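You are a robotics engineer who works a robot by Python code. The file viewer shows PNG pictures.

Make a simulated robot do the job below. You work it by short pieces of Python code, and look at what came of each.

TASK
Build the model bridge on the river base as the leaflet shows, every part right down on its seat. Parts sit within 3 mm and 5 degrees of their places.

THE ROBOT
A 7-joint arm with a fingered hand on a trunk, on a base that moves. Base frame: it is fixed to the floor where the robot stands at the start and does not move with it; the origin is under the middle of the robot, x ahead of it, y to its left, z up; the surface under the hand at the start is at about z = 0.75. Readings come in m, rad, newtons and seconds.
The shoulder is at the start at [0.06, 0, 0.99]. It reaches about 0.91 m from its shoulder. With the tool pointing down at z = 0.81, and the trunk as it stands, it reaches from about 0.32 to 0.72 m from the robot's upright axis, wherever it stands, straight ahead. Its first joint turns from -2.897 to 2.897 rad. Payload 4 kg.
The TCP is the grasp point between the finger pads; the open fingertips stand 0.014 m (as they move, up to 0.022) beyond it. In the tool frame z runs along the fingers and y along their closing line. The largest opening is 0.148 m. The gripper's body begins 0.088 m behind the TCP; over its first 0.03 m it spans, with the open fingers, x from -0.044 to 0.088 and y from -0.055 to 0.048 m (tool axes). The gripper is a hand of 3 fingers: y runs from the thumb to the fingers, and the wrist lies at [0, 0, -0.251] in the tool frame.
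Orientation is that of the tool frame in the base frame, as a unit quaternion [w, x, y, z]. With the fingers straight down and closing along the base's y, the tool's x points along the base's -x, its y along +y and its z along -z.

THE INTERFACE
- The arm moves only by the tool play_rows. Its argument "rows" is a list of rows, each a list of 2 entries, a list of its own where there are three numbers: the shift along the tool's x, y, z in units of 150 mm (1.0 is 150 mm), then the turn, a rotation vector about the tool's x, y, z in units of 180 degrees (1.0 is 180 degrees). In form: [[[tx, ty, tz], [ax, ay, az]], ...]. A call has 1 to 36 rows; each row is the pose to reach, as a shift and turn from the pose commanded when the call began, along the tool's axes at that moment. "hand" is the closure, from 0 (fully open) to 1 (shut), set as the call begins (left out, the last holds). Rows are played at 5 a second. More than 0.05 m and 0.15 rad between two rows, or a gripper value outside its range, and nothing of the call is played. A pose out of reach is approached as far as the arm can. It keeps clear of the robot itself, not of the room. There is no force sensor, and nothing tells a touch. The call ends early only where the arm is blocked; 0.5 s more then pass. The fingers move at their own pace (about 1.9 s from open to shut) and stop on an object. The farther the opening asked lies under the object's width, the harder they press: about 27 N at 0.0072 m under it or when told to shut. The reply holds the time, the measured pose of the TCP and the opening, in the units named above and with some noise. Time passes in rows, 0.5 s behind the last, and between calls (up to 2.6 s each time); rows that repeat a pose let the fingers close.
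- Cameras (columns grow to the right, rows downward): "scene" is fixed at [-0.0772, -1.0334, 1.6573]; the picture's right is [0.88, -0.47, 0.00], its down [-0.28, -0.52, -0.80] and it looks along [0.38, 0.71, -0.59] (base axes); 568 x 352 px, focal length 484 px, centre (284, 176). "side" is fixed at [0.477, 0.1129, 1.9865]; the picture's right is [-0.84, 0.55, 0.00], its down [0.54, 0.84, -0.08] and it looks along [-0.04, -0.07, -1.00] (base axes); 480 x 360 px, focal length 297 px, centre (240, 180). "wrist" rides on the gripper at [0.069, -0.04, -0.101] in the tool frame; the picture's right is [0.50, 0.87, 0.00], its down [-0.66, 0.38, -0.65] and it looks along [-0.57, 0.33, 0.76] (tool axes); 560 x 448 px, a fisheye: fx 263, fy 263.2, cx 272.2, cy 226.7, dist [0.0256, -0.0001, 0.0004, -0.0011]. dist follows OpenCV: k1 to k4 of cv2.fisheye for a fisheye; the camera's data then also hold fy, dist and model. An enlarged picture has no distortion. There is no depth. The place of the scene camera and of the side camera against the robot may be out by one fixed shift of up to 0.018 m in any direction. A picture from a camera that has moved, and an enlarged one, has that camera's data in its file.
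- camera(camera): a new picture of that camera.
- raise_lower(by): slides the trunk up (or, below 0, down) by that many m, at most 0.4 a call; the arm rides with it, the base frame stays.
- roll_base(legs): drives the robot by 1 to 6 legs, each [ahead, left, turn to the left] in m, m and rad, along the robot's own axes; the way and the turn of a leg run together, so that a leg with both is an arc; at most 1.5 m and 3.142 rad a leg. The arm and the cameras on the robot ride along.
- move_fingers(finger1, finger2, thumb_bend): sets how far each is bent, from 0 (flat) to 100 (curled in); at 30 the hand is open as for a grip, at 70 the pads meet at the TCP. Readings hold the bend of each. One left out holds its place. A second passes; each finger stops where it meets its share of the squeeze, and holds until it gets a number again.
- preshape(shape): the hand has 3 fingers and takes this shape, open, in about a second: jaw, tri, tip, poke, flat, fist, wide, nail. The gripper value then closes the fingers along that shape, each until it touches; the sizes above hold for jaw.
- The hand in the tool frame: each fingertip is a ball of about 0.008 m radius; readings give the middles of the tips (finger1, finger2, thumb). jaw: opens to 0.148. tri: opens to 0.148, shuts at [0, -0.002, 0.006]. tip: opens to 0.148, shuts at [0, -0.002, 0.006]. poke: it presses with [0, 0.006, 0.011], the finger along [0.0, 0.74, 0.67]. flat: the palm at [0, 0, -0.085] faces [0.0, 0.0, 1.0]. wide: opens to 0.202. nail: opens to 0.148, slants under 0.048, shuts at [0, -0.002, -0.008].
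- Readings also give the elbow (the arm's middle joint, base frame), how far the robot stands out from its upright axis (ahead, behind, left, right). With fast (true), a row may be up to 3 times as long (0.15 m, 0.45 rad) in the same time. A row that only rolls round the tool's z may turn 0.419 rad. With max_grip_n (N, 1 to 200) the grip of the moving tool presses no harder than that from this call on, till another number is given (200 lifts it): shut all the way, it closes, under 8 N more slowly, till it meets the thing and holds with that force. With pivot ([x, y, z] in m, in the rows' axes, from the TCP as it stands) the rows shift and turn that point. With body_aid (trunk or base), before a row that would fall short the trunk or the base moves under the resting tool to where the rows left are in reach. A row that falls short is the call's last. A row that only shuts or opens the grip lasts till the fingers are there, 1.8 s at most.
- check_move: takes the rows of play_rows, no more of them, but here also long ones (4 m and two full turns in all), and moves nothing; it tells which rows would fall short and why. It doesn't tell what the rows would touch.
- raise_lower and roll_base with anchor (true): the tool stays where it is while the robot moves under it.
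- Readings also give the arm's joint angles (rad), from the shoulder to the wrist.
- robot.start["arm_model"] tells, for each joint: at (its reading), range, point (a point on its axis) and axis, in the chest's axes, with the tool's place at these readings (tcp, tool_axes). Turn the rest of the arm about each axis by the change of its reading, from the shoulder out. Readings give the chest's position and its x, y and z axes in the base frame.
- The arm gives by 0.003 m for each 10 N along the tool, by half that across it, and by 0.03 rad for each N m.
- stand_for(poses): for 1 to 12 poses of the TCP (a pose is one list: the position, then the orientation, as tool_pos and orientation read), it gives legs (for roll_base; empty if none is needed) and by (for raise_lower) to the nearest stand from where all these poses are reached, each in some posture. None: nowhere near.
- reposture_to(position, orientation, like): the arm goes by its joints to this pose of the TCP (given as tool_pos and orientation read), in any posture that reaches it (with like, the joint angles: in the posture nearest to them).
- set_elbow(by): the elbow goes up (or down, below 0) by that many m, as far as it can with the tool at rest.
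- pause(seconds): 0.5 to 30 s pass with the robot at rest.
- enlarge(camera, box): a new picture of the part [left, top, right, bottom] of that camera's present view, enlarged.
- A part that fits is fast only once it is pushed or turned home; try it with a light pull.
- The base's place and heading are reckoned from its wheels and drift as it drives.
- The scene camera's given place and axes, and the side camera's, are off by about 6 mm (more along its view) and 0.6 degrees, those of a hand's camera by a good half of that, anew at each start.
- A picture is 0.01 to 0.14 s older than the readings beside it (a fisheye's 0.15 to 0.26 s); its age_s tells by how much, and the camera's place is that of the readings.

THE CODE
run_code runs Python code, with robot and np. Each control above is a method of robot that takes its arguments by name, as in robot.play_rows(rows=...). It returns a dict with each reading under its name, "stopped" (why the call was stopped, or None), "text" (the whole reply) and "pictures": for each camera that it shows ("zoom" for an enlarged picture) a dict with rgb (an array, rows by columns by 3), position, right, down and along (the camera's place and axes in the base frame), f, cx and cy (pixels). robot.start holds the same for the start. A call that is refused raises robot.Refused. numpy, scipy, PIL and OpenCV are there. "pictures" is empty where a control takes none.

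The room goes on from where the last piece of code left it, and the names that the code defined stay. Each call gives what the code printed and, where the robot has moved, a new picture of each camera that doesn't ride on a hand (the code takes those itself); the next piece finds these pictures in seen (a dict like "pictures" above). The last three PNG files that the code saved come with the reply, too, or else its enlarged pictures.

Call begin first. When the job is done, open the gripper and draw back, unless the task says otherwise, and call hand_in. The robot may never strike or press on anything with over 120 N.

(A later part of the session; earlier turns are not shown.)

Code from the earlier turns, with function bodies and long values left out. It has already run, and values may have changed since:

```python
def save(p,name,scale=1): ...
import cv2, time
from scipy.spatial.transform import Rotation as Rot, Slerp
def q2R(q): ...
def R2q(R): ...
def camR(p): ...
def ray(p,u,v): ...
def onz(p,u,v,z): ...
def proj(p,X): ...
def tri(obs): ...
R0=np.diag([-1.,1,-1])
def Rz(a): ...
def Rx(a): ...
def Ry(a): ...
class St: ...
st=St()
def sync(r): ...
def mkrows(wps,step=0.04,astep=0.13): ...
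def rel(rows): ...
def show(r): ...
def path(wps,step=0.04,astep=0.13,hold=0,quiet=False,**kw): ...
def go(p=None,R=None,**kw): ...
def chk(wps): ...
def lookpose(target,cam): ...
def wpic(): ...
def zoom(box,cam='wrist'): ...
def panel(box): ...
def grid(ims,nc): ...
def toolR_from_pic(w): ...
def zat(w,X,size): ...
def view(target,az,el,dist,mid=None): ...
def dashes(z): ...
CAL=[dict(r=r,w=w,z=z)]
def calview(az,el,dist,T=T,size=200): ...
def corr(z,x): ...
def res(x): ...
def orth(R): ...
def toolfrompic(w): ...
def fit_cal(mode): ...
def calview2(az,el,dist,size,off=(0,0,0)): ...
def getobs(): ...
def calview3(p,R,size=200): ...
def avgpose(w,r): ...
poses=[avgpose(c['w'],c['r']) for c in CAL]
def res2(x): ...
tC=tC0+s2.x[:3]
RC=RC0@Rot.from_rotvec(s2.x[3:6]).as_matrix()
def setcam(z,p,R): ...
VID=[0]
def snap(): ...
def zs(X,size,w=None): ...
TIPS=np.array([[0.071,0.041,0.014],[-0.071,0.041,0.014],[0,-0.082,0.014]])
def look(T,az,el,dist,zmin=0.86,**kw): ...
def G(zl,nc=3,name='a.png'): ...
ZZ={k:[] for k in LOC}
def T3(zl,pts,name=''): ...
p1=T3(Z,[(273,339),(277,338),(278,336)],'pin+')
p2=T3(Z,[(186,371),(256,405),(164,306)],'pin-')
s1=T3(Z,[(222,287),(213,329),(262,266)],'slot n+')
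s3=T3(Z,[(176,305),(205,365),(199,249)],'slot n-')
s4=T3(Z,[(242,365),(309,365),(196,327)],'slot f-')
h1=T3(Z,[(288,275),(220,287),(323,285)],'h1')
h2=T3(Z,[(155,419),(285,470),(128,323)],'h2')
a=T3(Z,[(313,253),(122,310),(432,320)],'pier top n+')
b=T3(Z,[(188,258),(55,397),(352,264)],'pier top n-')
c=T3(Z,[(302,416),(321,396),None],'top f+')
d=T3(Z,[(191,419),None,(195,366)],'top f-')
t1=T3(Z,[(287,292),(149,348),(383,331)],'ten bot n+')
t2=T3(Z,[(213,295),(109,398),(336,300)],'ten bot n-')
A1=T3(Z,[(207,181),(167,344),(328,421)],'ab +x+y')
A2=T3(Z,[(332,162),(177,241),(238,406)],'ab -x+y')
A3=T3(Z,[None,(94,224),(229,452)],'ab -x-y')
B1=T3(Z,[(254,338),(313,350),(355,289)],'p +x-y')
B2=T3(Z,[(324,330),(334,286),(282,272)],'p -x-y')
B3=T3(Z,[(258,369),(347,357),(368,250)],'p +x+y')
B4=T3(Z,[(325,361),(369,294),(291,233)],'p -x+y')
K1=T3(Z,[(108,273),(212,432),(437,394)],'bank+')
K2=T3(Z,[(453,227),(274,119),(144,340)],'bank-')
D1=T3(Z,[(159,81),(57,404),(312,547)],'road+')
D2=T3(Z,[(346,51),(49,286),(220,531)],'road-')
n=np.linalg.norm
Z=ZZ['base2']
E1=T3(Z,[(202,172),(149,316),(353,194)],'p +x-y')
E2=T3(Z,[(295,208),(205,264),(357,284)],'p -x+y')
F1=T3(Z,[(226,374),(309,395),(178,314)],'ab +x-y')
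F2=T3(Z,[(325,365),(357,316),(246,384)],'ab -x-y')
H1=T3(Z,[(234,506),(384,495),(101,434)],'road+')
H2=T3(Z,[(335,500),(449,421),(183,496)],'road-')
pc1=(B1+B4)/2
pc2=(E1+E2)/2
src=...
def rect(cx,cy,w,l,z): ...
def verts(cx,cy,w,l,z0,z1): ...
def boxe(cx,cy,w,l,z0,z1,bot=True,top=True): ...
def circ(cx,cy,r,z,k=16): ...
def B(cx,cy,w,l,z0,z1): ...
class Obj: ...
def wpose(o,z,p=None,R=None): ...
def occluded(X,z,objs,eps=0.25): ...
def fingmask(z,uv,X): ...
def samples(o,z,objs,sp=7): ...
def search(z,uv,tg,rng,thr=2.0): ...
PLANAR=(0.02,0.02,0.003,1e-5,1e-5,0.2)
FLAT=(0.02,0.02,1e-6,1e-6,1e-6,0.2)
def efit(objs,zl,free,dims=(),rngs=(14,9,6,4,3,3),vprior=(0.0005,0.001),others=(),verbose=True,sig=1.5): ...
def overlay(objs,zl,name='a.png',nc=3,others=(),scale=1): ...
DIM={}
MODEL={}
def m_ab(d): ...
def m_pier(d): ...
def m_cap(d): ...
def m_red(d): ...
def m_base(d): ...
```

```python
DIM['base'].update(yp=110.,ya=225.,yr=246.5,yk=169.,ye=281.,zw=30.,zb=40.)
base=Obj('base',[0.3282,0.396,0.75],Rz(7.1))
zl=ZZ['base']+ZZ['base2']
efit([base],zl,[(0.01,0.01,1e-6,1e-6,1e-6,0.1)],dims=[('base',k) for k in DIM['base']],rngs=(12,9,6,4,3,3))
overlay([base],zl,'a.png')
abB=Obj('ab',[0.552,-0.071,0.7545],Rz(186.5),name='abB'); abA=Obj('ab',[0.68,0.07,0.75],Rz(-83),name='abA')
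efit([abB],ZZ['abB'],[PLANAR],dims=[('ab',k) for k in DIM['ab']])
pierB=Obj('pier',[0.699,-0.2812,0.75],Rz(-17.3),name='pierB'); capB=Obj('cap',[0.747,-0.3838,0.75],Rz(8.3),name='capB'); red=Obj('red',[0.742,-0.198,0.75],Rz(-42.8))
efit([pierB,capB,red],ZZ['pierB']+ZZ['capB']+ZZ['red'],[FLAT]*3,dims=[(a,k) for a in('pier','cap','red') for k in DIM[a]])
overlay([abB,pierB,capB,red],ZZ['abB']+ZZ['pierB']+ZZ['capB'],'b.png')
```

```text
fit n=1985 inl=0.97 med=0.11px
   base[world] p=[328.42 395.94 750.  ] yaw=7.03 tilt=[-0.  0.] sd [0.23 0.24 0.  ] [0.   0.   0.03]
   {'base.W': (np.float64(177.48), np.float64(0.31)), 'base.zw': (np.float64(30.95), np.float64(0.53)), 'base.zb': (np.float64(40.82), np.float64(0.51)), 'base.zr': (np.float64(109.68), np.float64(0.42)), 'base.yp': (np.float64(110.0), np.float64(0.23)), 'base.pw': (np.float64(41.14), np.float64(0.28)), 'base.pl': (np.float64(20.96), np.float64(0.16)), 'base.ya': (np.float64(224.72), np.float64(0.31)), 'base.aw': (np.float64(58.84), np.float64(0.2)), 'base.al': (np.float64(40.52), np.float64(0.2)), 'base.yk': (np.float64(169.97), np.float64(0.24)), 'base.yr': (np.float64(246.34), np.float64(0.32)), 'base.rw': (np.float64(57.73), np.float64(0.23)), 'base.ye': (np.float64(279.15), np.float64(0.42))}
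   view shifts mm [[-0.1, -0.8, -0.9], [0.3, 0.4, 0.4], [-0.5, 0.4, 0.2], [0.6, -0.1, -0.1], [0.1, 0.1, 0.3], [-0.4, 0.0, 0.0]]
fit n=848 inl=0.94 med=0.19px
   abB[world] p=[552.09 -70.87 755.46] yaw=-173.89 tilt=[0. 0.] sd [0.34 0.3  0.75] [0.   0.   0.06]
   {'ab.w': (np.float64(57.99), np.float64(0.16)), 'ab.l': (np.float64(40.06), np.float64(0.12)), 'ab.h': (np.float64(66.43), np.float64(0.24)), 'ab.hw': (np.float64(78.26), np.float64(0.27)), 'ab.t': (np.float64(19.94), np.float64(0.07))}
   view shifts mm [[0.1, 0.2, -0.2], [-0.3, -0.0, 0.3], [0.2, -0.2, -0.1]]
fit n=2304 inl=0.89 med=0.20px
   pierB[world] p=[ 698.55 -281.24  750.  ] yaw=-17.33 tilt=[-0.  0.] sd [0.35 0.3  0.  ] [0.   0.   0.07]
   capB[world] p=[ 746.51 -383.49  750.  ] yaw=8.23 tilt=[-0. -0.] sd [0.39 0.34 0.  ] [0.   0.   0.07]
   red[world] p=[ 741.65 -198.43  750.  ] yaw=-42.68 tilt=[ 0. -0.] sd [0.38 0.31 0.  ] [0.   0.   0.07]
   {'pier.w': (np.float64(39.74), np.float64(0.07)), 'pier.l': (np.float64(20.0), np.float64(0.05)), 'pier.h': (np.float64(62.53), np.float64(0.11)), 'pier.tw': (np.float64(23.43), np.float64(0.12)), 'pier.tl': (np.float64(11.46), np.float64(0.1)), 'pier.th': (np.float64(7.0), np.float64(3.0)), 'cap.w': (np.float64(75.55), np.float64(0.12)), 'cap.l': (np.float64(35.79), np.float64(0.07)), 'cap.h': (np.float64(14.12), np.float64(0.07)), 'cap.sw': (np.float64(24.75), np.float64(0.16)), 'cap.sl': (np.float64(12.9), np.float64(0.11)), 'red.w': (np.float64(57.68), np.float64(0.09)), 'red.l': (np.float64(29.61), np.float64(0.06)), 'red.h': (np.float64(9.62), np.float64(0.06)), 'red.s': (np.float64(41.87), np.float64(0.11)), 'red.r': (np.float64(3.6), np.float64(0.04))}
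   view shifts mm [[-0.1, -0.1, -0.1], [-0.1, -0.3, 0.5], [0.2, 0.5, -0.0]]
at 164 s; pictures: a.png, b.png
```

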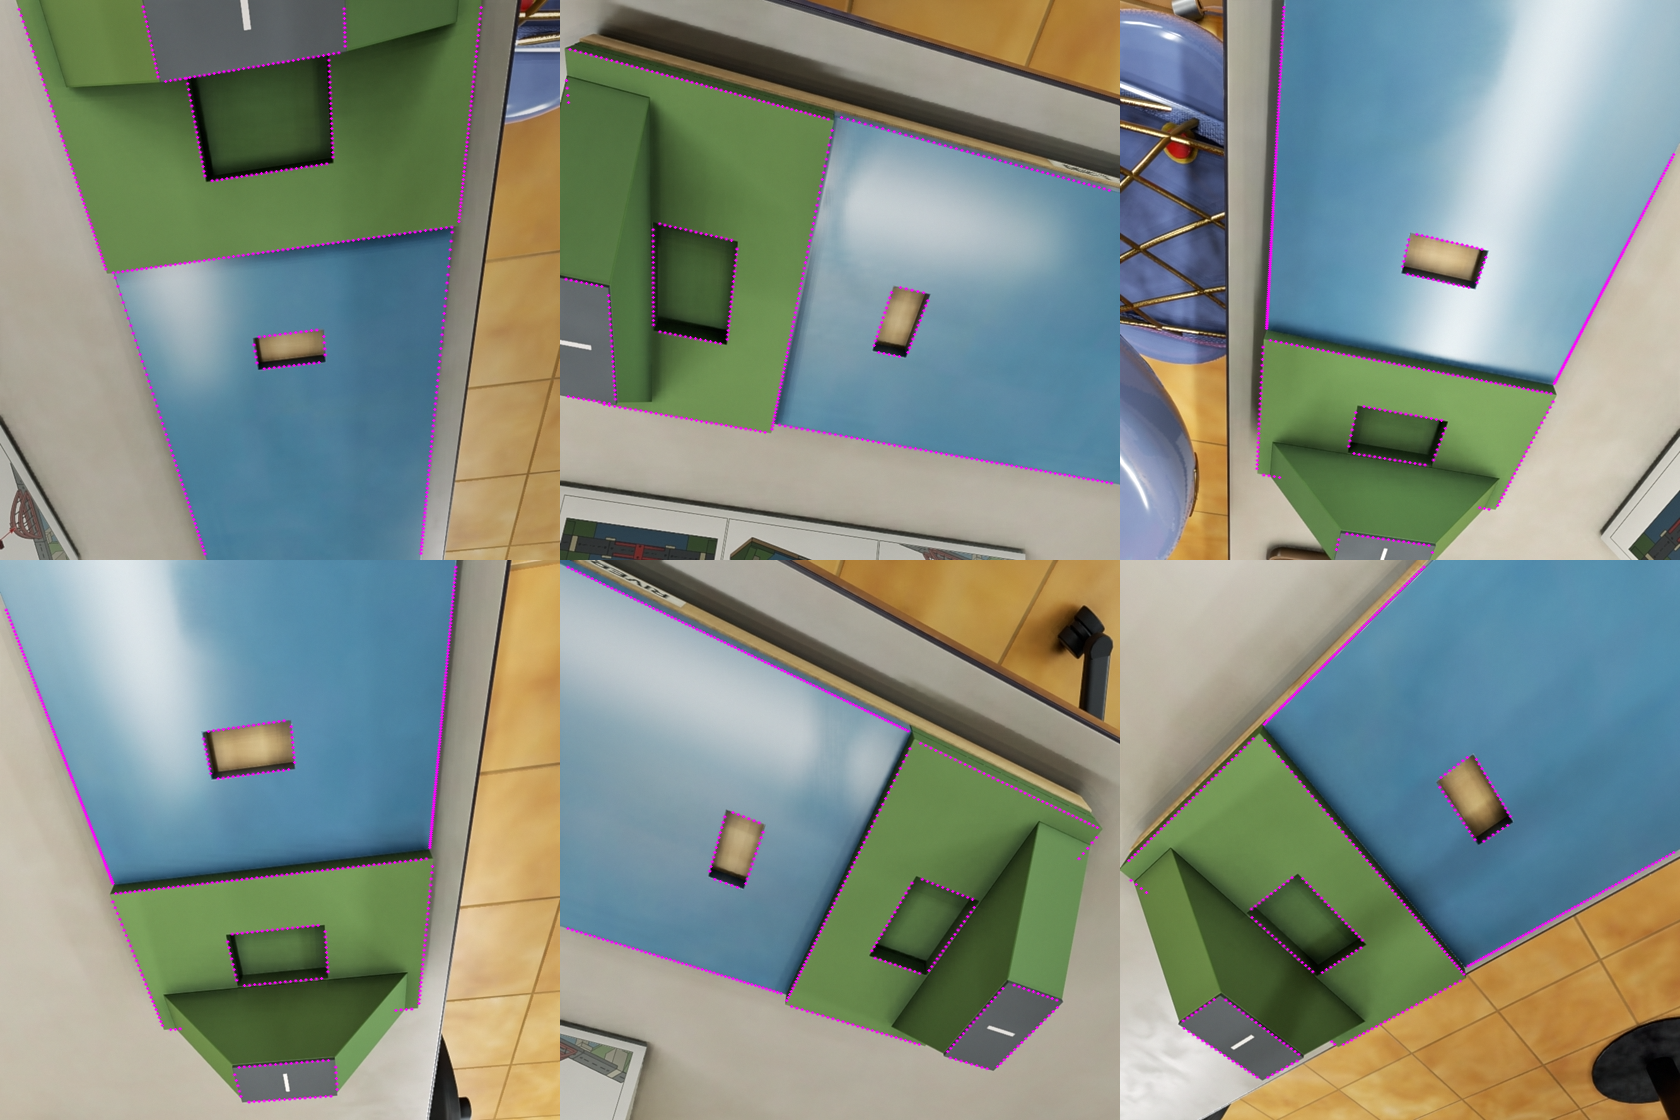

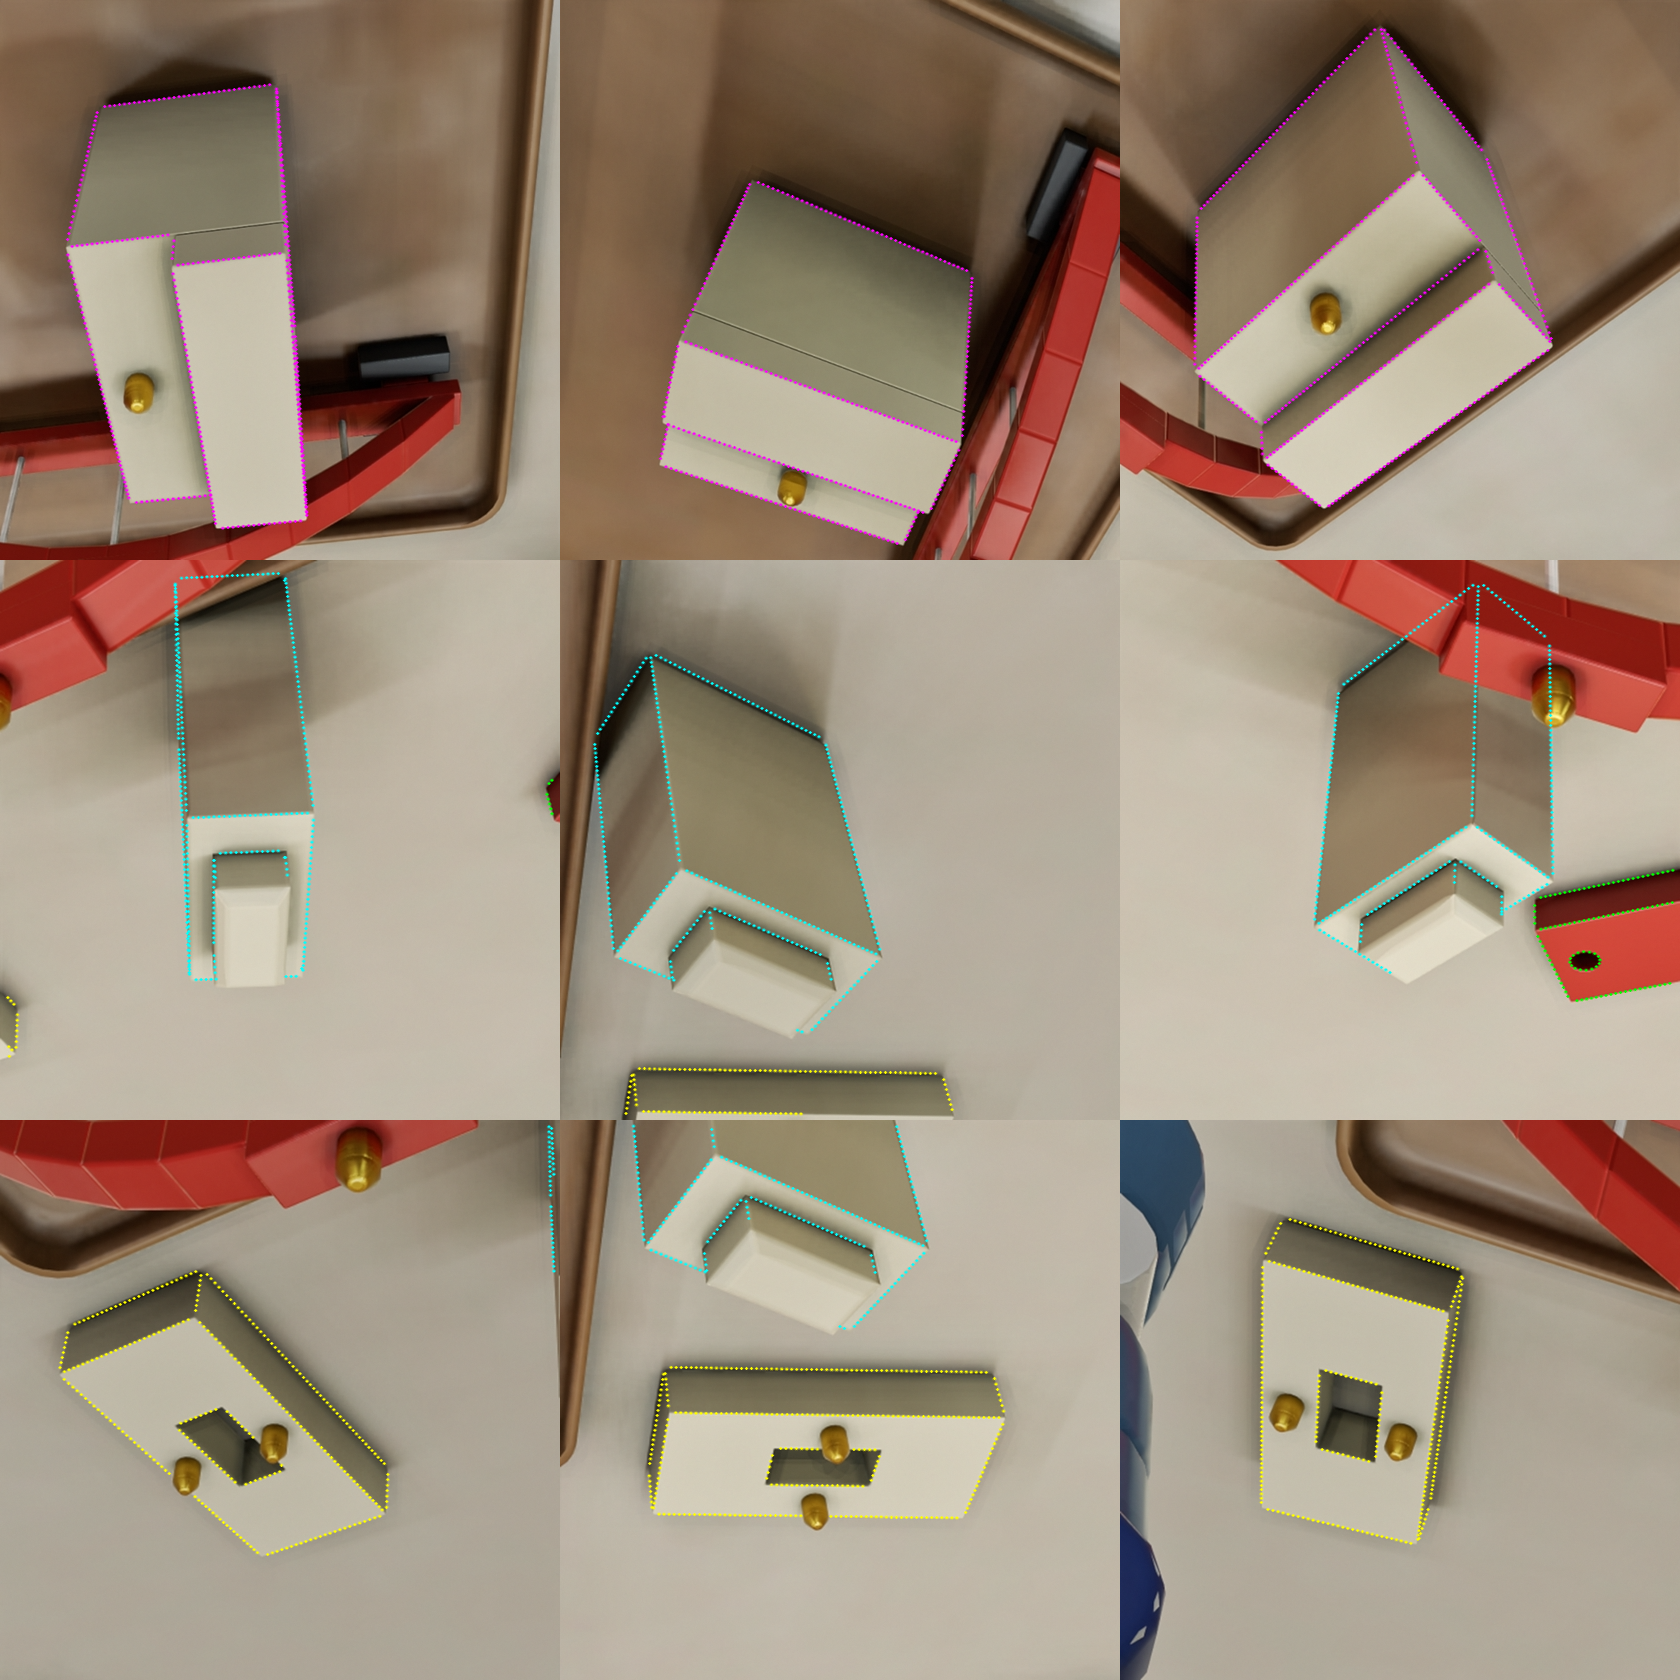

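```python
DIM['base'].update(pw=41.,pl=21.,aw=59.,al=41.,ya=225.)
DIM['ab'].update(w=58.,l=40.,t=20.)
DIM['pier'].update(w=40.,l=20.,tw=24.,tl=12.)
sync(st.last)
r=path([([0.35,0.3,1.03],Rz(20)@R0),([0.42,-0.05,1.03],Rz(-30)@R0)]); print(r['joint angles'])
r=robot.move_fingers(finger1=66,finger2=66,thumb_bend=36); print(r['text']); st.last=r
z1=zoom([235,95,335,185],'scene'); z2=zoom([220,20,480,260],'side'); z3=zoom([0,130,330,352],'scene')
w=snap()
save(z1,'a.png',1.5); G([z2,z3],2,'b.png'); save(w,'c.png',1.5)
```

```text
t 168.7 pos [ 0.4187 -0.0514  1.0297] err mm [-1.3 -1.4 -0.3] rot err deg [ 0.33 -0.09  0.09] w 0.1472 bend [30.0, 30.0, 30.0] stopped None
[1.489, 0.476, 1.738, 1.808, -0.468, 1.436, -0.709]
clock: 169.9
tool_pos: [0.4187, -0.051, 1.0297]
orientation: [0.0, 0.257, 0.966, 0.001]
width: 0.0711
shape: fingers
bend: [60.0, 60.0, 39.0]
fingertips: [[0.0216, 0.0123, 0.0079], [-0.0213, 0.0123, 0.0085], [-0.0007, -0.0707, 0.0059]]
joint angles: [1.489, 0.475, 1.74, 1.808, -0.469, 1.435, -0.709]
elbow: [0.1098, -0.1438, 1.2902]
trunk travel left (down, up): [-0.425, 0.165]
robot x, y, heading: [0.002, -0.0005, 0.0]
stands out: [0.482, 0.285, 0.333, 0.261]
chest position: [0.0004, -0.0003, 0.9904]
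chest axes: [[1.0, 0.0, 0.0], [0.0, 1.0, 0.0], [0.0, 0.0, 1.0]]
at 170 s; pictures: scene, side, a.png, b.png, c.png
```

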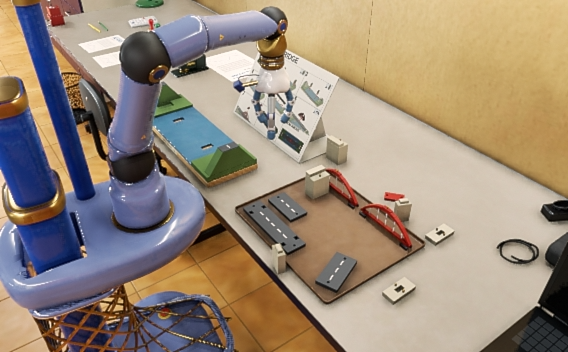

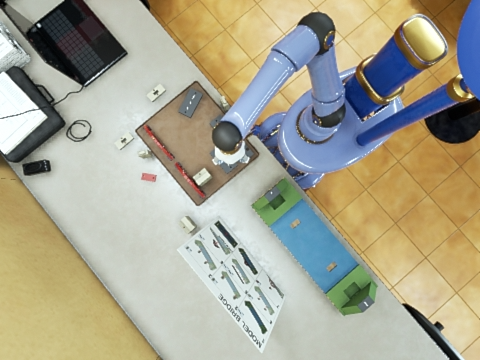

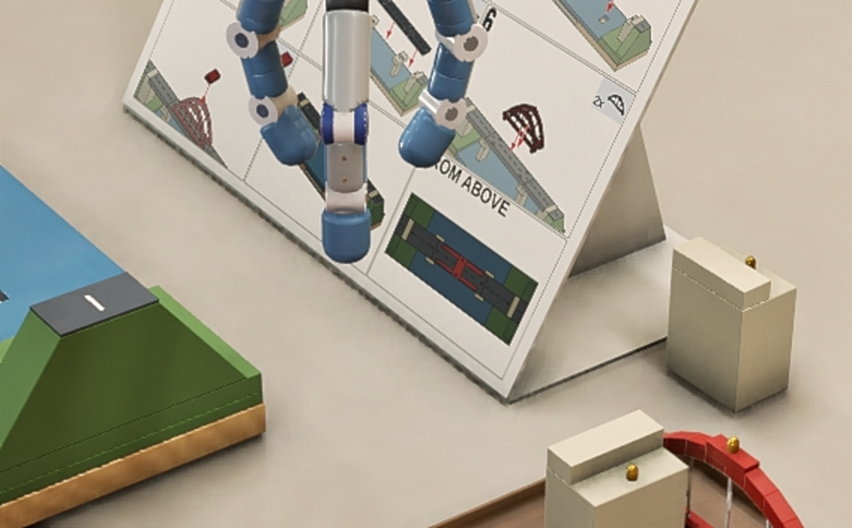

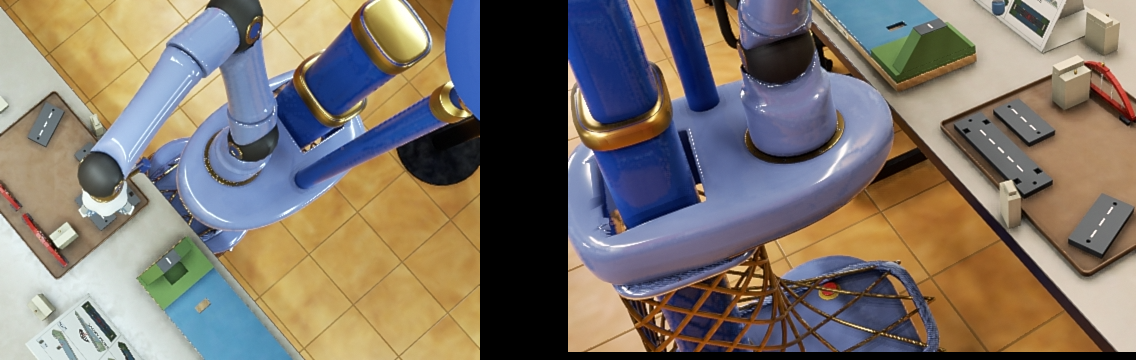

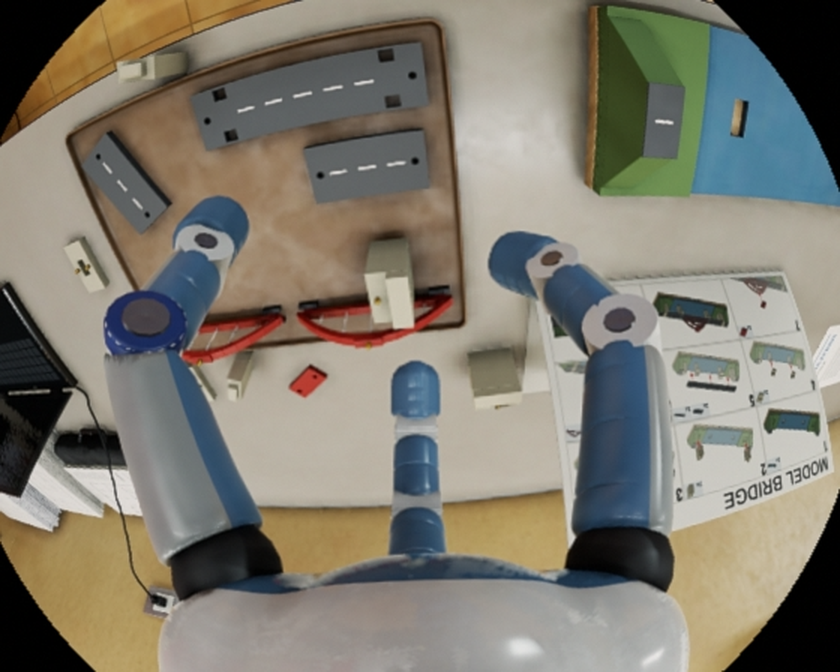

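```python
def drawpts(z,X,col=(255,0,0),rad=None):
    im=np.asarray(z['rgb']).astype('uint8').copy()
    for x in X:
        u=proj(z,x)[0]; cv2.circle(im,(int(u[0]),int(u[1])),3,col,-1)
        if rad:
            d=x-z['position']; d/=np.linalg.norm(d); a=np.cross(d,[0.3,0.5,0.8]);a/=np.linalg.norm(a);b=np.cross(d,a)
            t=np.linspace(0,2*np.pi,40); P=proj(z,x+rad*(np.outer(np.cos(t),a)+np.outer(np.sin(t),b)))
            cv2.polylines(im,[P.astype('int32')],True,col,1)
    z=dict(z); z['rgb']=im; return z
out=[];out2=[]
for f,t in [(66,36),(68,50),(60,60),(50,50)]:
    robot.move_fingers(finger1=f,finger2=f,thumb_bend=t); r=robot.pause(seconds=1.0); st.last=r; print(f,t,r['bend'],r['fingertips'])
    w=snap(); z=zs(w['tp']+w['tR']@np.array([0,-0.015,0]),240)
    out.append(drawpts(z,[w['tp']+w['tR']@np.array(x) for x in r['fingertips']],rad=0.008))
    out2.append(zoom([240,70,320,150],'scene'))
G(out,2,'a.png');G(out2,2,'b.png')
```

```text
66 36 [66.0, 66.0, 38.0] [[0.0136, 0.0075, 0.0056], [-0.0129, 0.0081, 0.0068], [0.0, -0.0735, 0.006]]
68 50 [68.0, 68.0, 50.0] [[0.0107, 0.0059, 0.006], [-0.0096, 0.006, 0.0059], [-0.0005, -0.0447, 0.0075]]
60 60 [60.0, 60.0, 60.0] [[0.0229, 0.013, 0.0067], [-0.023, 0.0129, 0.0058], [-0.001, -0.0267, 0.0058]]
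50 50 [50.0, 50.0, 50.0] [[0.0388, 0.0217, 0.0061], [-0.0385, 0.0224, 0.0056], [0.0005, -0.0446, 0.0064]]
at 178 s; pictures: scene, side, a.png, b.png
```

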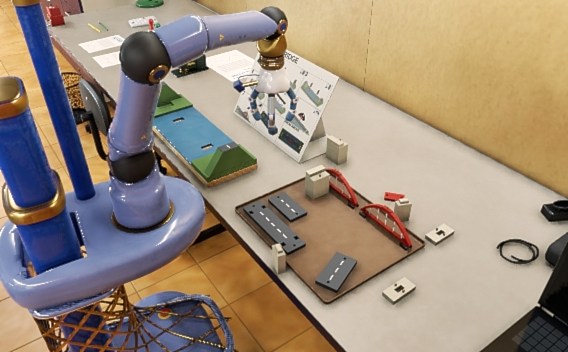

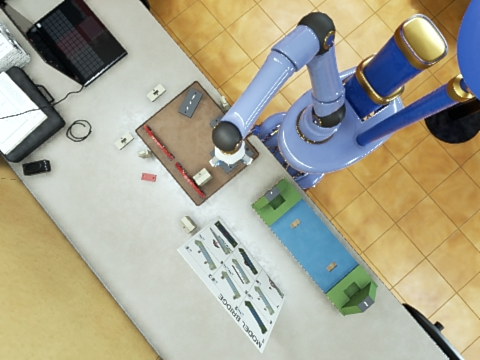

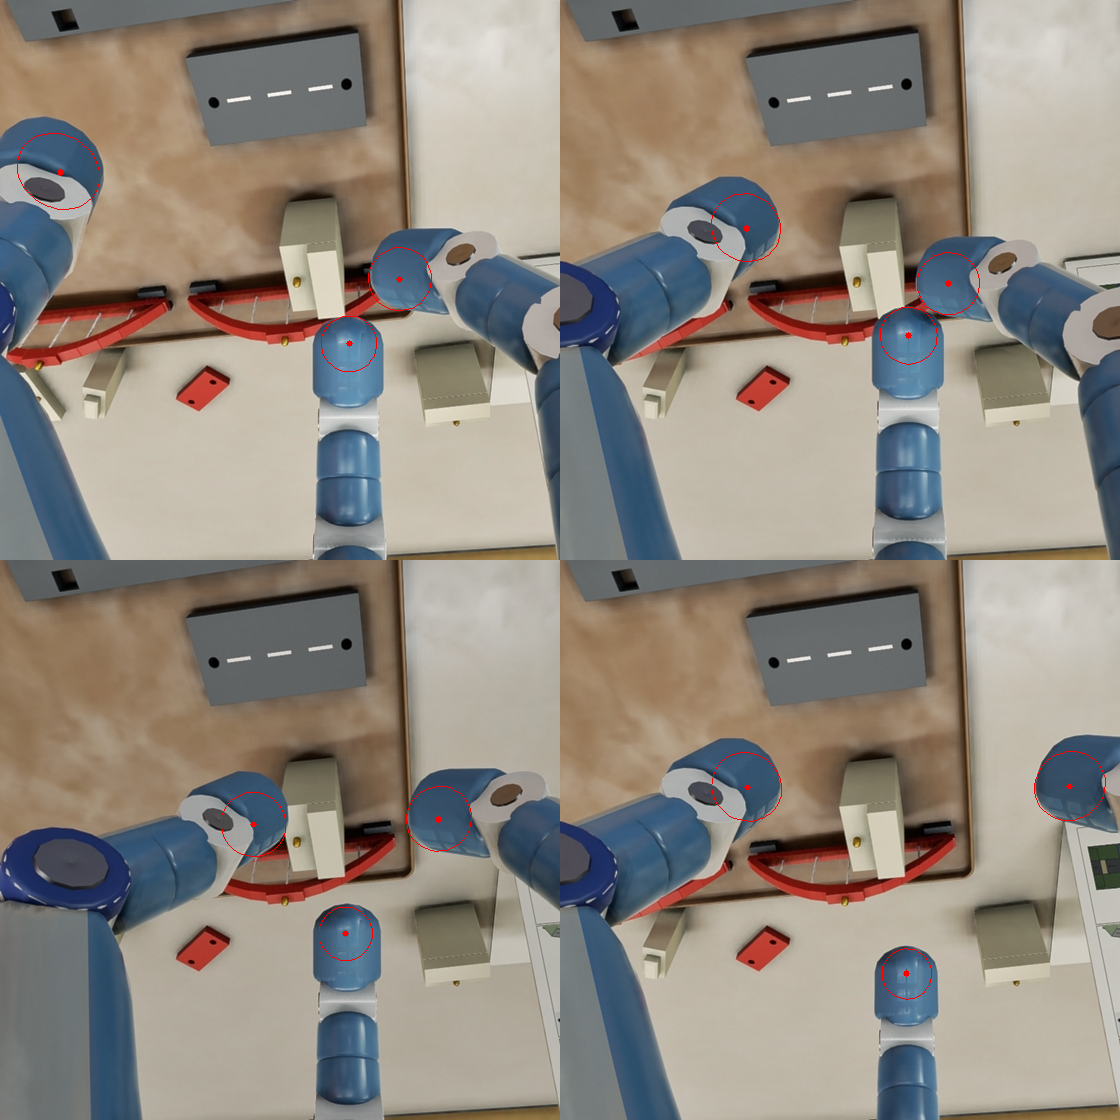

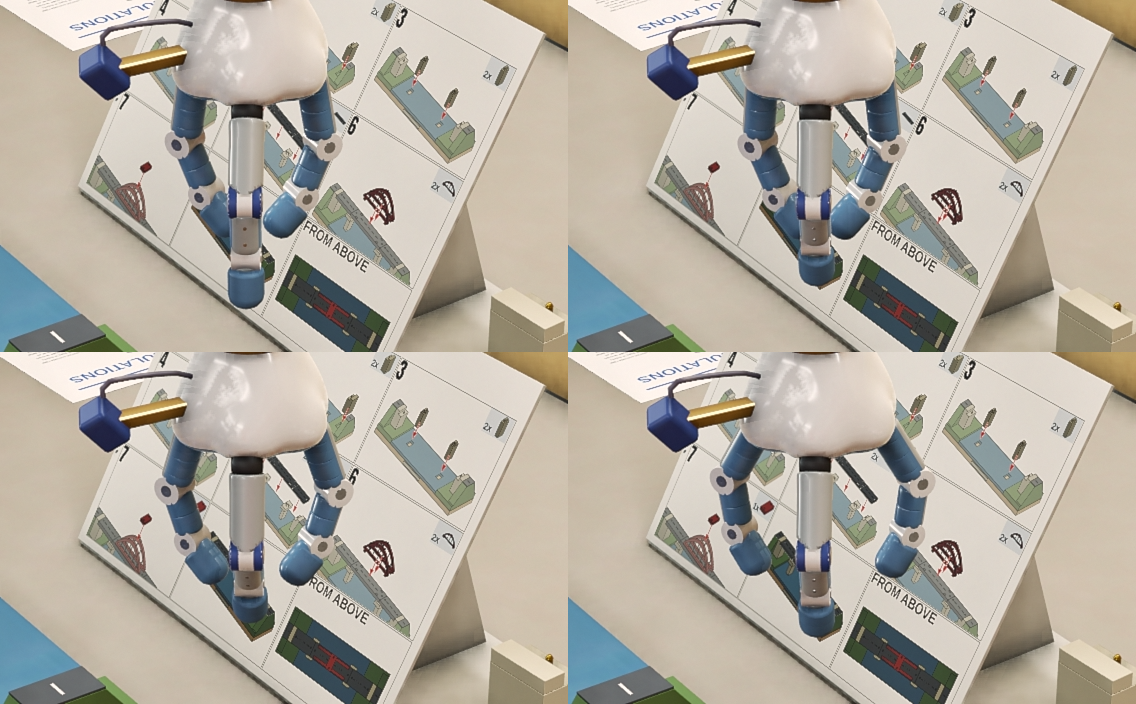

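```python
def onplane(z,uv,u,off):
    d=z['tR'].T@ray(z,*uv); o=tC; u=np.array([*u,0]); nr=np.array([u[1],-u[0],0]); nr*=np.sign(nr@o)
    X=o+d*(off-nr@o)/(nr@d); return np.round([X@u*1000,X[2]*1000],1)
f1=(0.866,0.5); th=(0,-1)
for nm,z,uv,u in [('f66 d',out[0],(458,253),f1),('f68 d',out[1],(442,263),f1),('f68 m',out[1],(535,322),f1),('f60 d',out[2],(504,232),f1),('t36 d',out[0],(44,188),th),('t50 d',out[1],(143,231),th),('t60 d',out[2],(217,258),th),('t60 m',out[2],(69,302),th)]:
    print(nm,onplane(z,uv,u,0.0095))
c0=setcam(CAL[0]['z'],*poses[0]); e1=onz(c0,0,93,0.75); e2=onz(c0,555,2,0.75); print(e1,e2)
robot.preshape(shape='jaw'); r=robot.set_elbow(by=0.1); sync(r); print(r['joint angles'])
r=robot.roll_base(legs=[[0,0,0.123],[0,0.08,0]]); sync(r); print(r['text'])
```

```text
f66 d [32.4 -8.1]
f68 d [28.5 -9.1]
f68 m [ 40.7 -36.4]
f60 d [42.5 -8.2]
Traceback (most recent call last):
  File "code21", line 7, in <module>
    print(nm,onplane(z,uv,u,0.0095))
             ~~~~~~~^^^^^^^^^^^^^^^
  File "code21", line 3, in onplane
    d=z['tR'].T@ray(z,*uv); o=tC; u=np.array([*u,0]); nr=np.array([u[1],-u[0],0]); nr*=np.sign(nr@o)
                                                                                   ^^^^^^^^^^^^^^^^^
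numpy._core._exceptions._UFuncOutputCastingError: Cannot cast ufunc 'multiply' output from dtype('float64') to dtype('int64') with casting rule 'same_kind'
at 178 s; pictures: none, as the robot has not moved
```

```python
th=(0.,-1.)
for nm,z,uv,u in [('t36 d',out[0],(44,188),th),('t50 d',out[1],(143,231),th),('t60 d',out[2],(217,258),th),('t60 m',out[2],(69,302),th)]:
    print(nm,onplane(z,uv,u,0.0095))
c0=setcam(CAL[0]['z'],*poses[0]); e1=onz(c0,0,93,0.75); e2=onz(c0,555,2,0.75); print(e1,e2)
robot.preshape(shape='jaw'); r=robot.set_elbow(by=0.1); sync(r); print(r['joint angles'])
r=robot.roll_base(legs=[[0,0,0.123],[0,0.08,0]]); sync(r); print(r['text'])
```

```text
t36 d [ 69.6 -15.4]
t50 d [ 51.6 -15.2]
t60 d [ 36.9 -13.3]
t60 m [ 55.8 -40.3]
[ 0.2917 -0.261   0.75  ] [ 0.2642 -0.0369  0.75  ]
[1.559, 0.229, 1.602, 1.808, -0.23, 1.347, -0.953]
clock: 181.3
tool_pos: [0.4126, 0.0815, 1.0297]
orientation: [-0.001, 0.196, 0.981, 0.001]
width: 0.1477
shape: jaw
bend: [30.0, 30.0, 30.0]
fingertips: [[0.0712, 0.041, 0.0059], [-0.0714, 0.0407, 0.0058], [0.0005, -0.0815, 0.0056]]
joint angles: [1.56, 0.23, 1.604, 1.808, -0.232, 1.347, -0.951]
elbow: [0.0959, 0.0187, 1.3175]
trunk travel left (down, up): [-0.425, 0.165]
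robot x, y, heading: [-0.0119, 0.0777, 0.127]
stands out: [0.511, 0.297, 0.334, 0.315]
chest position: [-0.01, 0.0792, 0.989]
chest axes: [[0.9918, 0.1277, 0.0], [-0.1277, 0.9918, -0.0005], [0.0, 0.0005, 1.0]]
at 181 s; pictures: scene, side
```

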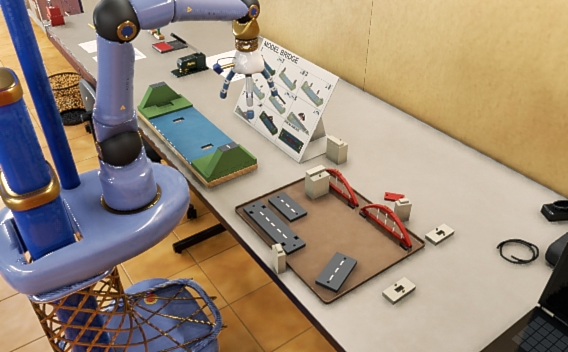

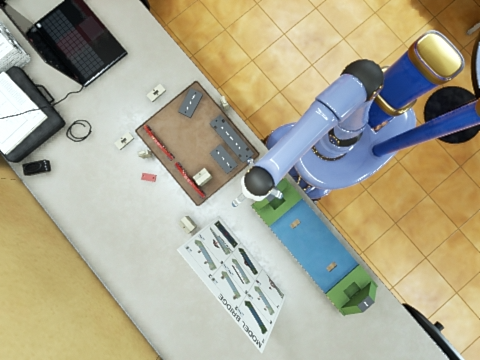

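```python
def yawof(R): 
    y=R[:,1]; return np.degrees(np.arctan2(-y[0],y[1]))
def robo():
    x,y,h=st.last['robot x, y, heading']; return np.array([x+0.06*np.cos(h),y+0.06*np.sin(h)]),np.degrees(h)
def azim(p):
    sh,h=robo(); return np.degrees(np.arctan2(p[1]-sh[1],p[0]-sh[0]))
def unwrap(psi,p):
    a=azim(p); return (psi-a+270)%360-270+a
def travel(p,R,via=(),zsafe=None,**kw):
    """go by waypoints, turning the hand the way that joint 7 allows"""
    sync(st.last); p=np.array(p,float)
    pts=[st.p]+[np.array(v,float) for v in via]+[p]
    ps0=unwrap(yawof(st.R),st.p); ps1=unwrap(yawof(R),p)
    T0=Rz(-ps0)@st.R; T1=Rz(-ps1)@R; sl=Slerp([0,1],Rot.from_matrix([T0,T1]))
    L=np.r_[0,np.cumsum([np.linalg.norm(b-a)+1e-6 for a,b in zip(pts,pts[1:])])]; fr=L/L[-1]
    us=np.unique(np.r_[fr[1:],np.linspace(0,1,int(abs(ps1-ps0)/60)+2)[1:]]); wps=[]
    for u in us:
        q=np.array([np.interp(u,fr,[x[i] for x in pts]) for i in range(3)])
        wps.append((q,Rz(ps0+(ps1-ps0)*u)@sl(u).as_matrix()))
    return path(wps,**kw)
def look(T,az,el,dist,zmin=0.86,via=(),**kw):
    p,R=view(T,az,el,dist)
    tips=p+TIPS@R.T; assert tips[:,2].min()>zmin,tips
    r=travel(p,R,via=via,hold=3,quiet=True,**kw)
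    print('look',az,el,dist,np.round(p,3),r['stopped'],r['joint angles'])
    return snap()
def snap():
    w=wpic(); p,R=avgpose(w,st.last); w=setcam(w,p,R); VID[0]+=1; w['vid']=VID[0]; w['tips']=st.last['fingertips']; st.w=w; return w
def zs(X,size,w=None):
    w=w or st.w
    z=setcam(zat(w,X,size),w['tp'],w['tR']); z['vid']=w['vid']; z['tips']=w['tips']; return z
r=go([0.45,-0.1,1.05])
r=robot.reposture_to(position=[0.45,-0.1,1.05],orientation=R2q(Rz(-23)@R0),like=[0.55,0.2,0,1.6,0,1.35,-1.6]); sync(r); print(r['joint angles'])
ZA=[];ZL=[];ZB=[]
for az,el,dd in [(10,50,0.30),(65,52,0.29)]:
    w=look((0.67,0.06,0.80),az,el,dd); ZA.append(zs([0.68,0.07,0.79],100)); ZL.append(zs([0.68,0.10,0.84],260)); 
G(ZA+ZL,2)
```

```text
t 183.4 pos [ 0.4509 -0.1001  1.0518] err mm [ 0.9 -0.1  1.8] rot err deg [0. 0. 0.] w 0.1477 bend [30.0, 30.0, 30.0] stopped None
[0.693, 0.246, 0.162, 1.463, -0.04, 1.44, -1.574]
look 10 50 0.3 [0.583 0.045 0.955] None [0.415, 0.379, 0.22, 1.606, -0.01, 0.89, -1.306]
look 65 52 0.29 [ 0.637 -0.009  0.95 ] None [0.593, 0.782, 0.428, 0.988, -0.065, 1.349, -2.335]
at 190 s; pictures: scene, side, a.png
```

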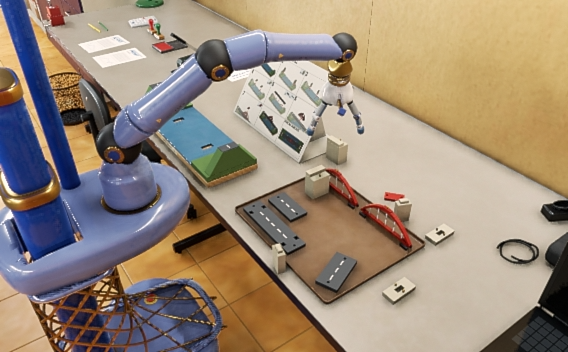

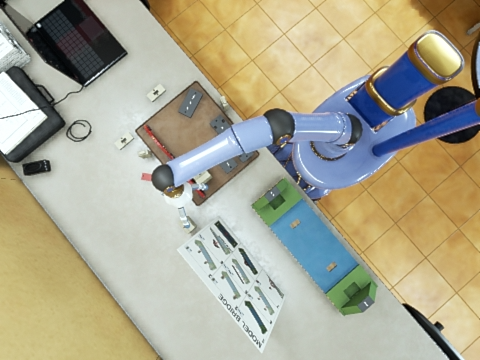

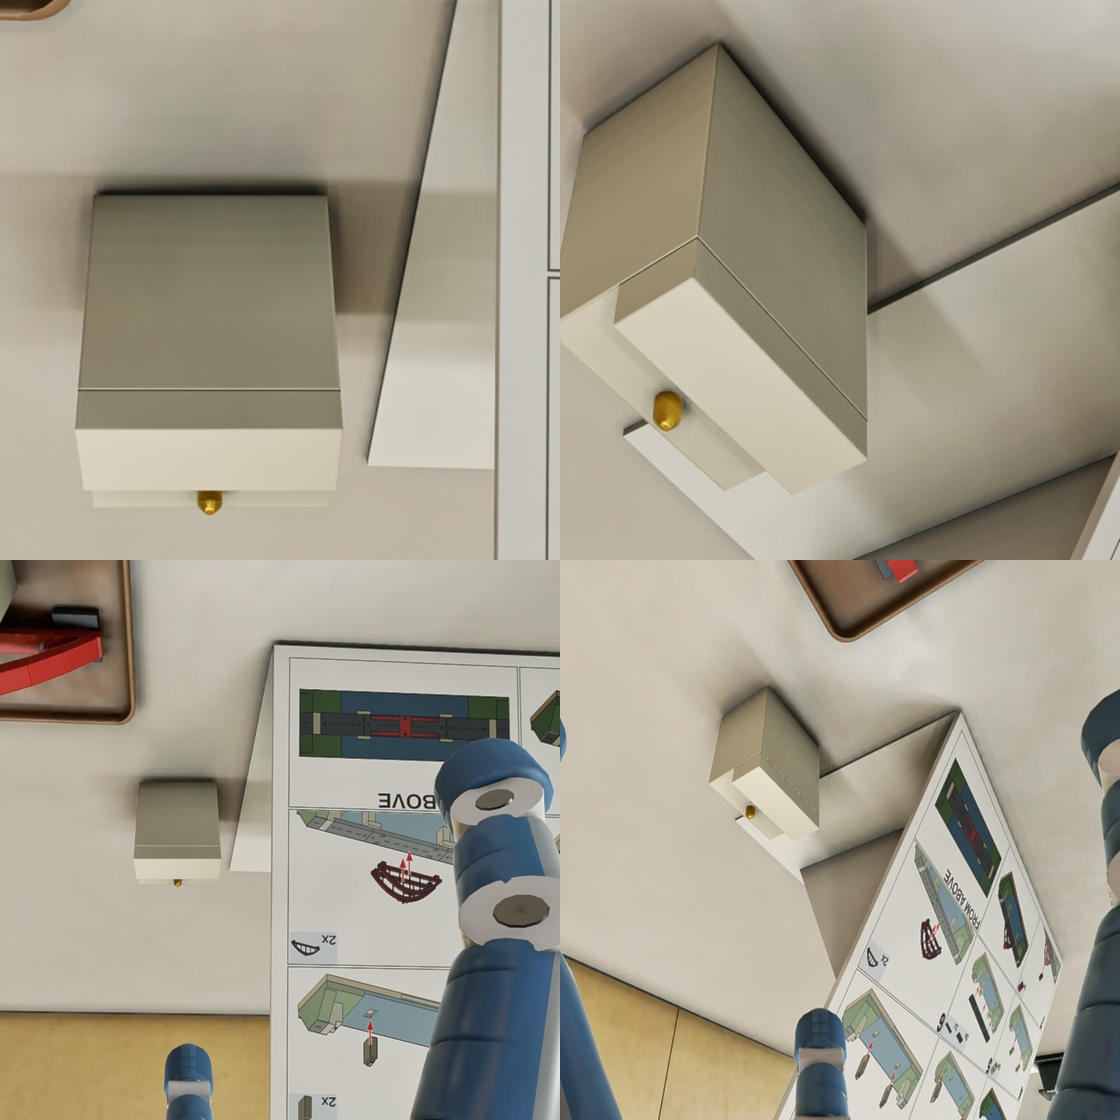

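```python
L0=T3(ZL,[(274,85),(402,152)],'leaf corner');L1=T3(ZA,[(367,465),(64,435)],'foot far'); L2=T3(ZL,[(289,407),(326,367)],'line 2/3 at margin')
c1=T3(ZA,[(76,429),(134,279)],'wall b-');c2=T3(ZA,[(343,428),(307,459)],'wall b+')
yaw=np.degrees(np.arctan2(*(c1-c2)[1::-1])); cen=(c1+c2)/2+Rz(yaw)@np.array([0,0.02,0]); cen[2]-=0.0783
abA=Obj('ab',cen,Rz(yaw),name='abA'); print(abA)
efit([abA],ZA,[PLANAR]); overlay([abA],ZA,nc=2)
```

```text
leaf corner [0.5817 0.0946 0.7541] [0.2 0.2]
foot far [0.7739 0.119  0.7501] [0.55 0.55]
line 2/3 at margin [0.6515 0.1023 0.912 ] [12.78 12.78]
wall b- [0.6894 0.0268 0.8288] [0.31 0.31]
wall b+ [0.6806 0.0842 0.8279] [0.31 0.31]
abA[world] p=[704.77  58.55 750.08] yaw=-81.20 tilt=[0. 0.]
fit n=483 inl=0.90 med=0.28px
   abA[world] p=[703.82  58.04 751.42] yaw=-80.73 tilt=[0. 0.] sd [0.4  0.38 0.39] [0.   0.   0.09]
   view shifts mm [[0.2, -0.4, -0.4], [-0.2, 0.4, 0.4]]
at 190 s; pictures: a.png
```

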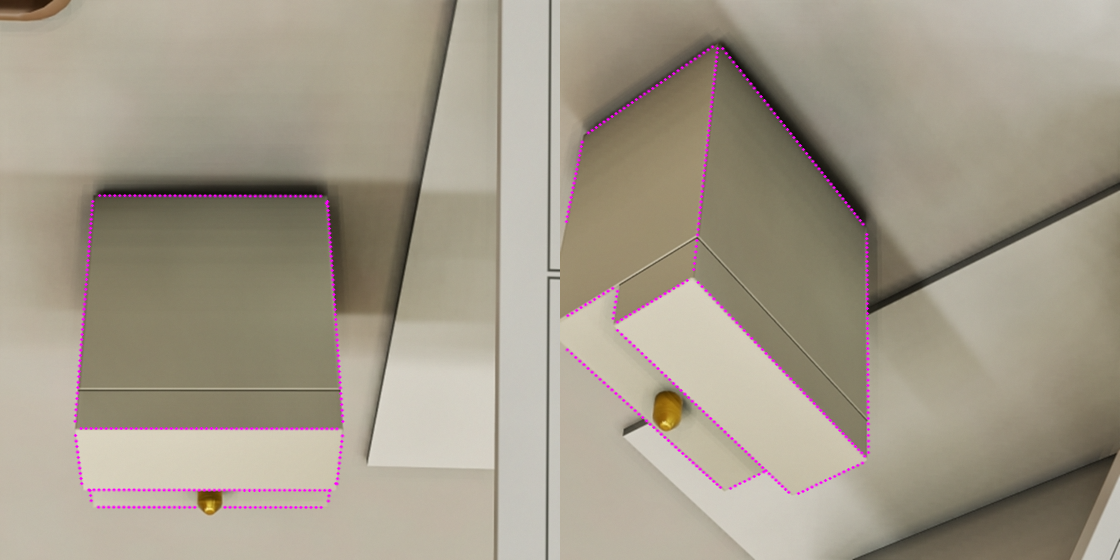

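```python
def snap():
    w=wpic(); p,R=avgpose(w,st.last); w=setcam(w,p,R); VID[0]+=1; w['vid']=VID[0]; w['tips']=st.last['fingertips']; st.w=w; st.p,st.R=p.copy(),R.copy(); return w
def rb(b): return 82-1.85*(b-30)
def br(r): return 30+(82-r)/1.85
def grasp(o,g,ydir,W,bf,lx=0,ly=0):
    z=-o.R[:,2]; y=o.R@np.array(ydir,float); R=np.array([np.cross(y,z),y,z]).T@Ry(-lx)@Rx(ly)
    yf=rb(bf)/2-9; p=o.at(g)-R@np.array([0,yf-W/2,6])/1000
    return p,R,br(W-yf+8)
def fingers(f,t,wait=1.0,f2=None):
    r=robot.move_fingers(finger1=float(f),finger2=float(f if f2 is None else f2),thumb_bend=float(t))
    if wait: r=robot.pause(seconds=wait)
    st.last=r; print('fingers',r['bend'],np.round(np.array(r['fingertips'])*1000,1).tolist(),r['stopped']); return r
def zobj(o,w=None,margin=12,mins=94):
    w=w or st.w; p,R=wpose(o,w); E=np.array(MODEL[o.kind](DIM[o.kind])[0],float).reshape(-1,3)/1000@R.T+p
    uv=proj(w,E); lo=uv.min(0)-margin; hi=uv.max(0)+margin; c=(lo+hi)/2; size=min(max((hi-lo).max(),mins),330); h=size/2
    u=min(max(c[0],h),560-h); v=min(max(c[1],h),448-h)
    z=setcam(zoom([round(u-h),round(v-h),round(u+h),round(v+h)]),w['tp'],w['tR']); z['vid']=w['vid']; z['tips']=w['tips']; return z
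def coarse(o,z,span=12,step=1.0,yaws=(0,),others=()):
    """grid search in xy (mm) for the best edge response"""
    g=cv2.GaussianBlur(np.asarray(z['rgb']).astype('float32'),(0,0),2.0)
    gx=cv2.Sobel(g,cv2.CV_32F,1,0)/8; gy=cv2.Sobel(g,cv2.CV_32F,0,1)/8; best=(-1,); R00=o.R.copy(); h,w=g.shape[:2]
    for a in yaws:
        o.R=Rz(a)@R00; idx,ts,uv,tg=samples(o,z,[o]+list(others),sp=8); E=np.array(MODEL[o.kind](DIM[o.kind])[0],float)/1000; p,R=wpose(o,z)
        X=(E[idx,0]+(E[idx,1]-E[idx,0])*ts[:,None])@R.T+p; nr=np.stack([-tg[:,1],tg[:,0]],1)
        F=z['tR'] if o.frame=='tool' else np.eye(3)
        for dx in np.arange(-span,span+.01,step):
            for dy in np.arange(-span,span+.01,step):
                d=np.array([dx,dy,0])/1000; u=proj(z,X+F@d).astype(int); ok=(u[:,0]>=0)&(u[:,0]<w)&(u[:,1]>=0)&(u[:,1]<h); u=u[ok]
                s_=np.minimum(np.linalg.norm(gx[u[:,1],u[:,0]]*nr[ok,:1]+gy[u[:,1],u[:,0]]*nr[ok,1:],axis=1),8).sum()/len(X)
                if s_>best[0]: best=(s_,d,a)
    o.R=Rz(best[2])@R00; o.p=o.p+best[1]; print('coarse',round(best[0],2),best[1]*1000,best[2])
pg,Rg,bt=grasp(abB,(6,0,60),(0,-1,0),40,66); print(pg,yawof(Rg),bt)
fingers(60,bt-4)
r=travel(pg+[0,0,0.07],Rg,via=[(0.58,-0.06,0.97)],hold=2)
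w=snap(); z=zobj(abB,margin=30); coarse(abB,z,span=16); efit([abB],[z],[PLANAR],vprior=None); overlay([abB],[z],nc=1,scale=1.5)
```

```text
[ 0.5439 -0.0503  0.8215] 6.1147806298293395 47.67567567567568
fingers [60.0, 60.0, 44.0] [[22.7, 13.0, 6.1], [-23.4, 13.3, 6.3], [-0.3, -57.6, 6.9]] None
t 194.1 pos [ 0.5445 -0.049   0.8915] err mm [0.6 1.3 0. ] rot err deg [-0.12  0.11  0.07] w 0.0601 bend [60.0, 60.0, 44.0] stopped None
coarse 7.62 [-1.  2.  0.] 0
fit n=228 inl=0.92 med=0.12px
   abB[world] p=[550.87 -68.9  755.45] yaw=-173.73 tilt=[0. 0.] sd [0.1  0.05 0.25] [0.   0.   0.11]
at 194 s; pictures: scene, side, a.png
```

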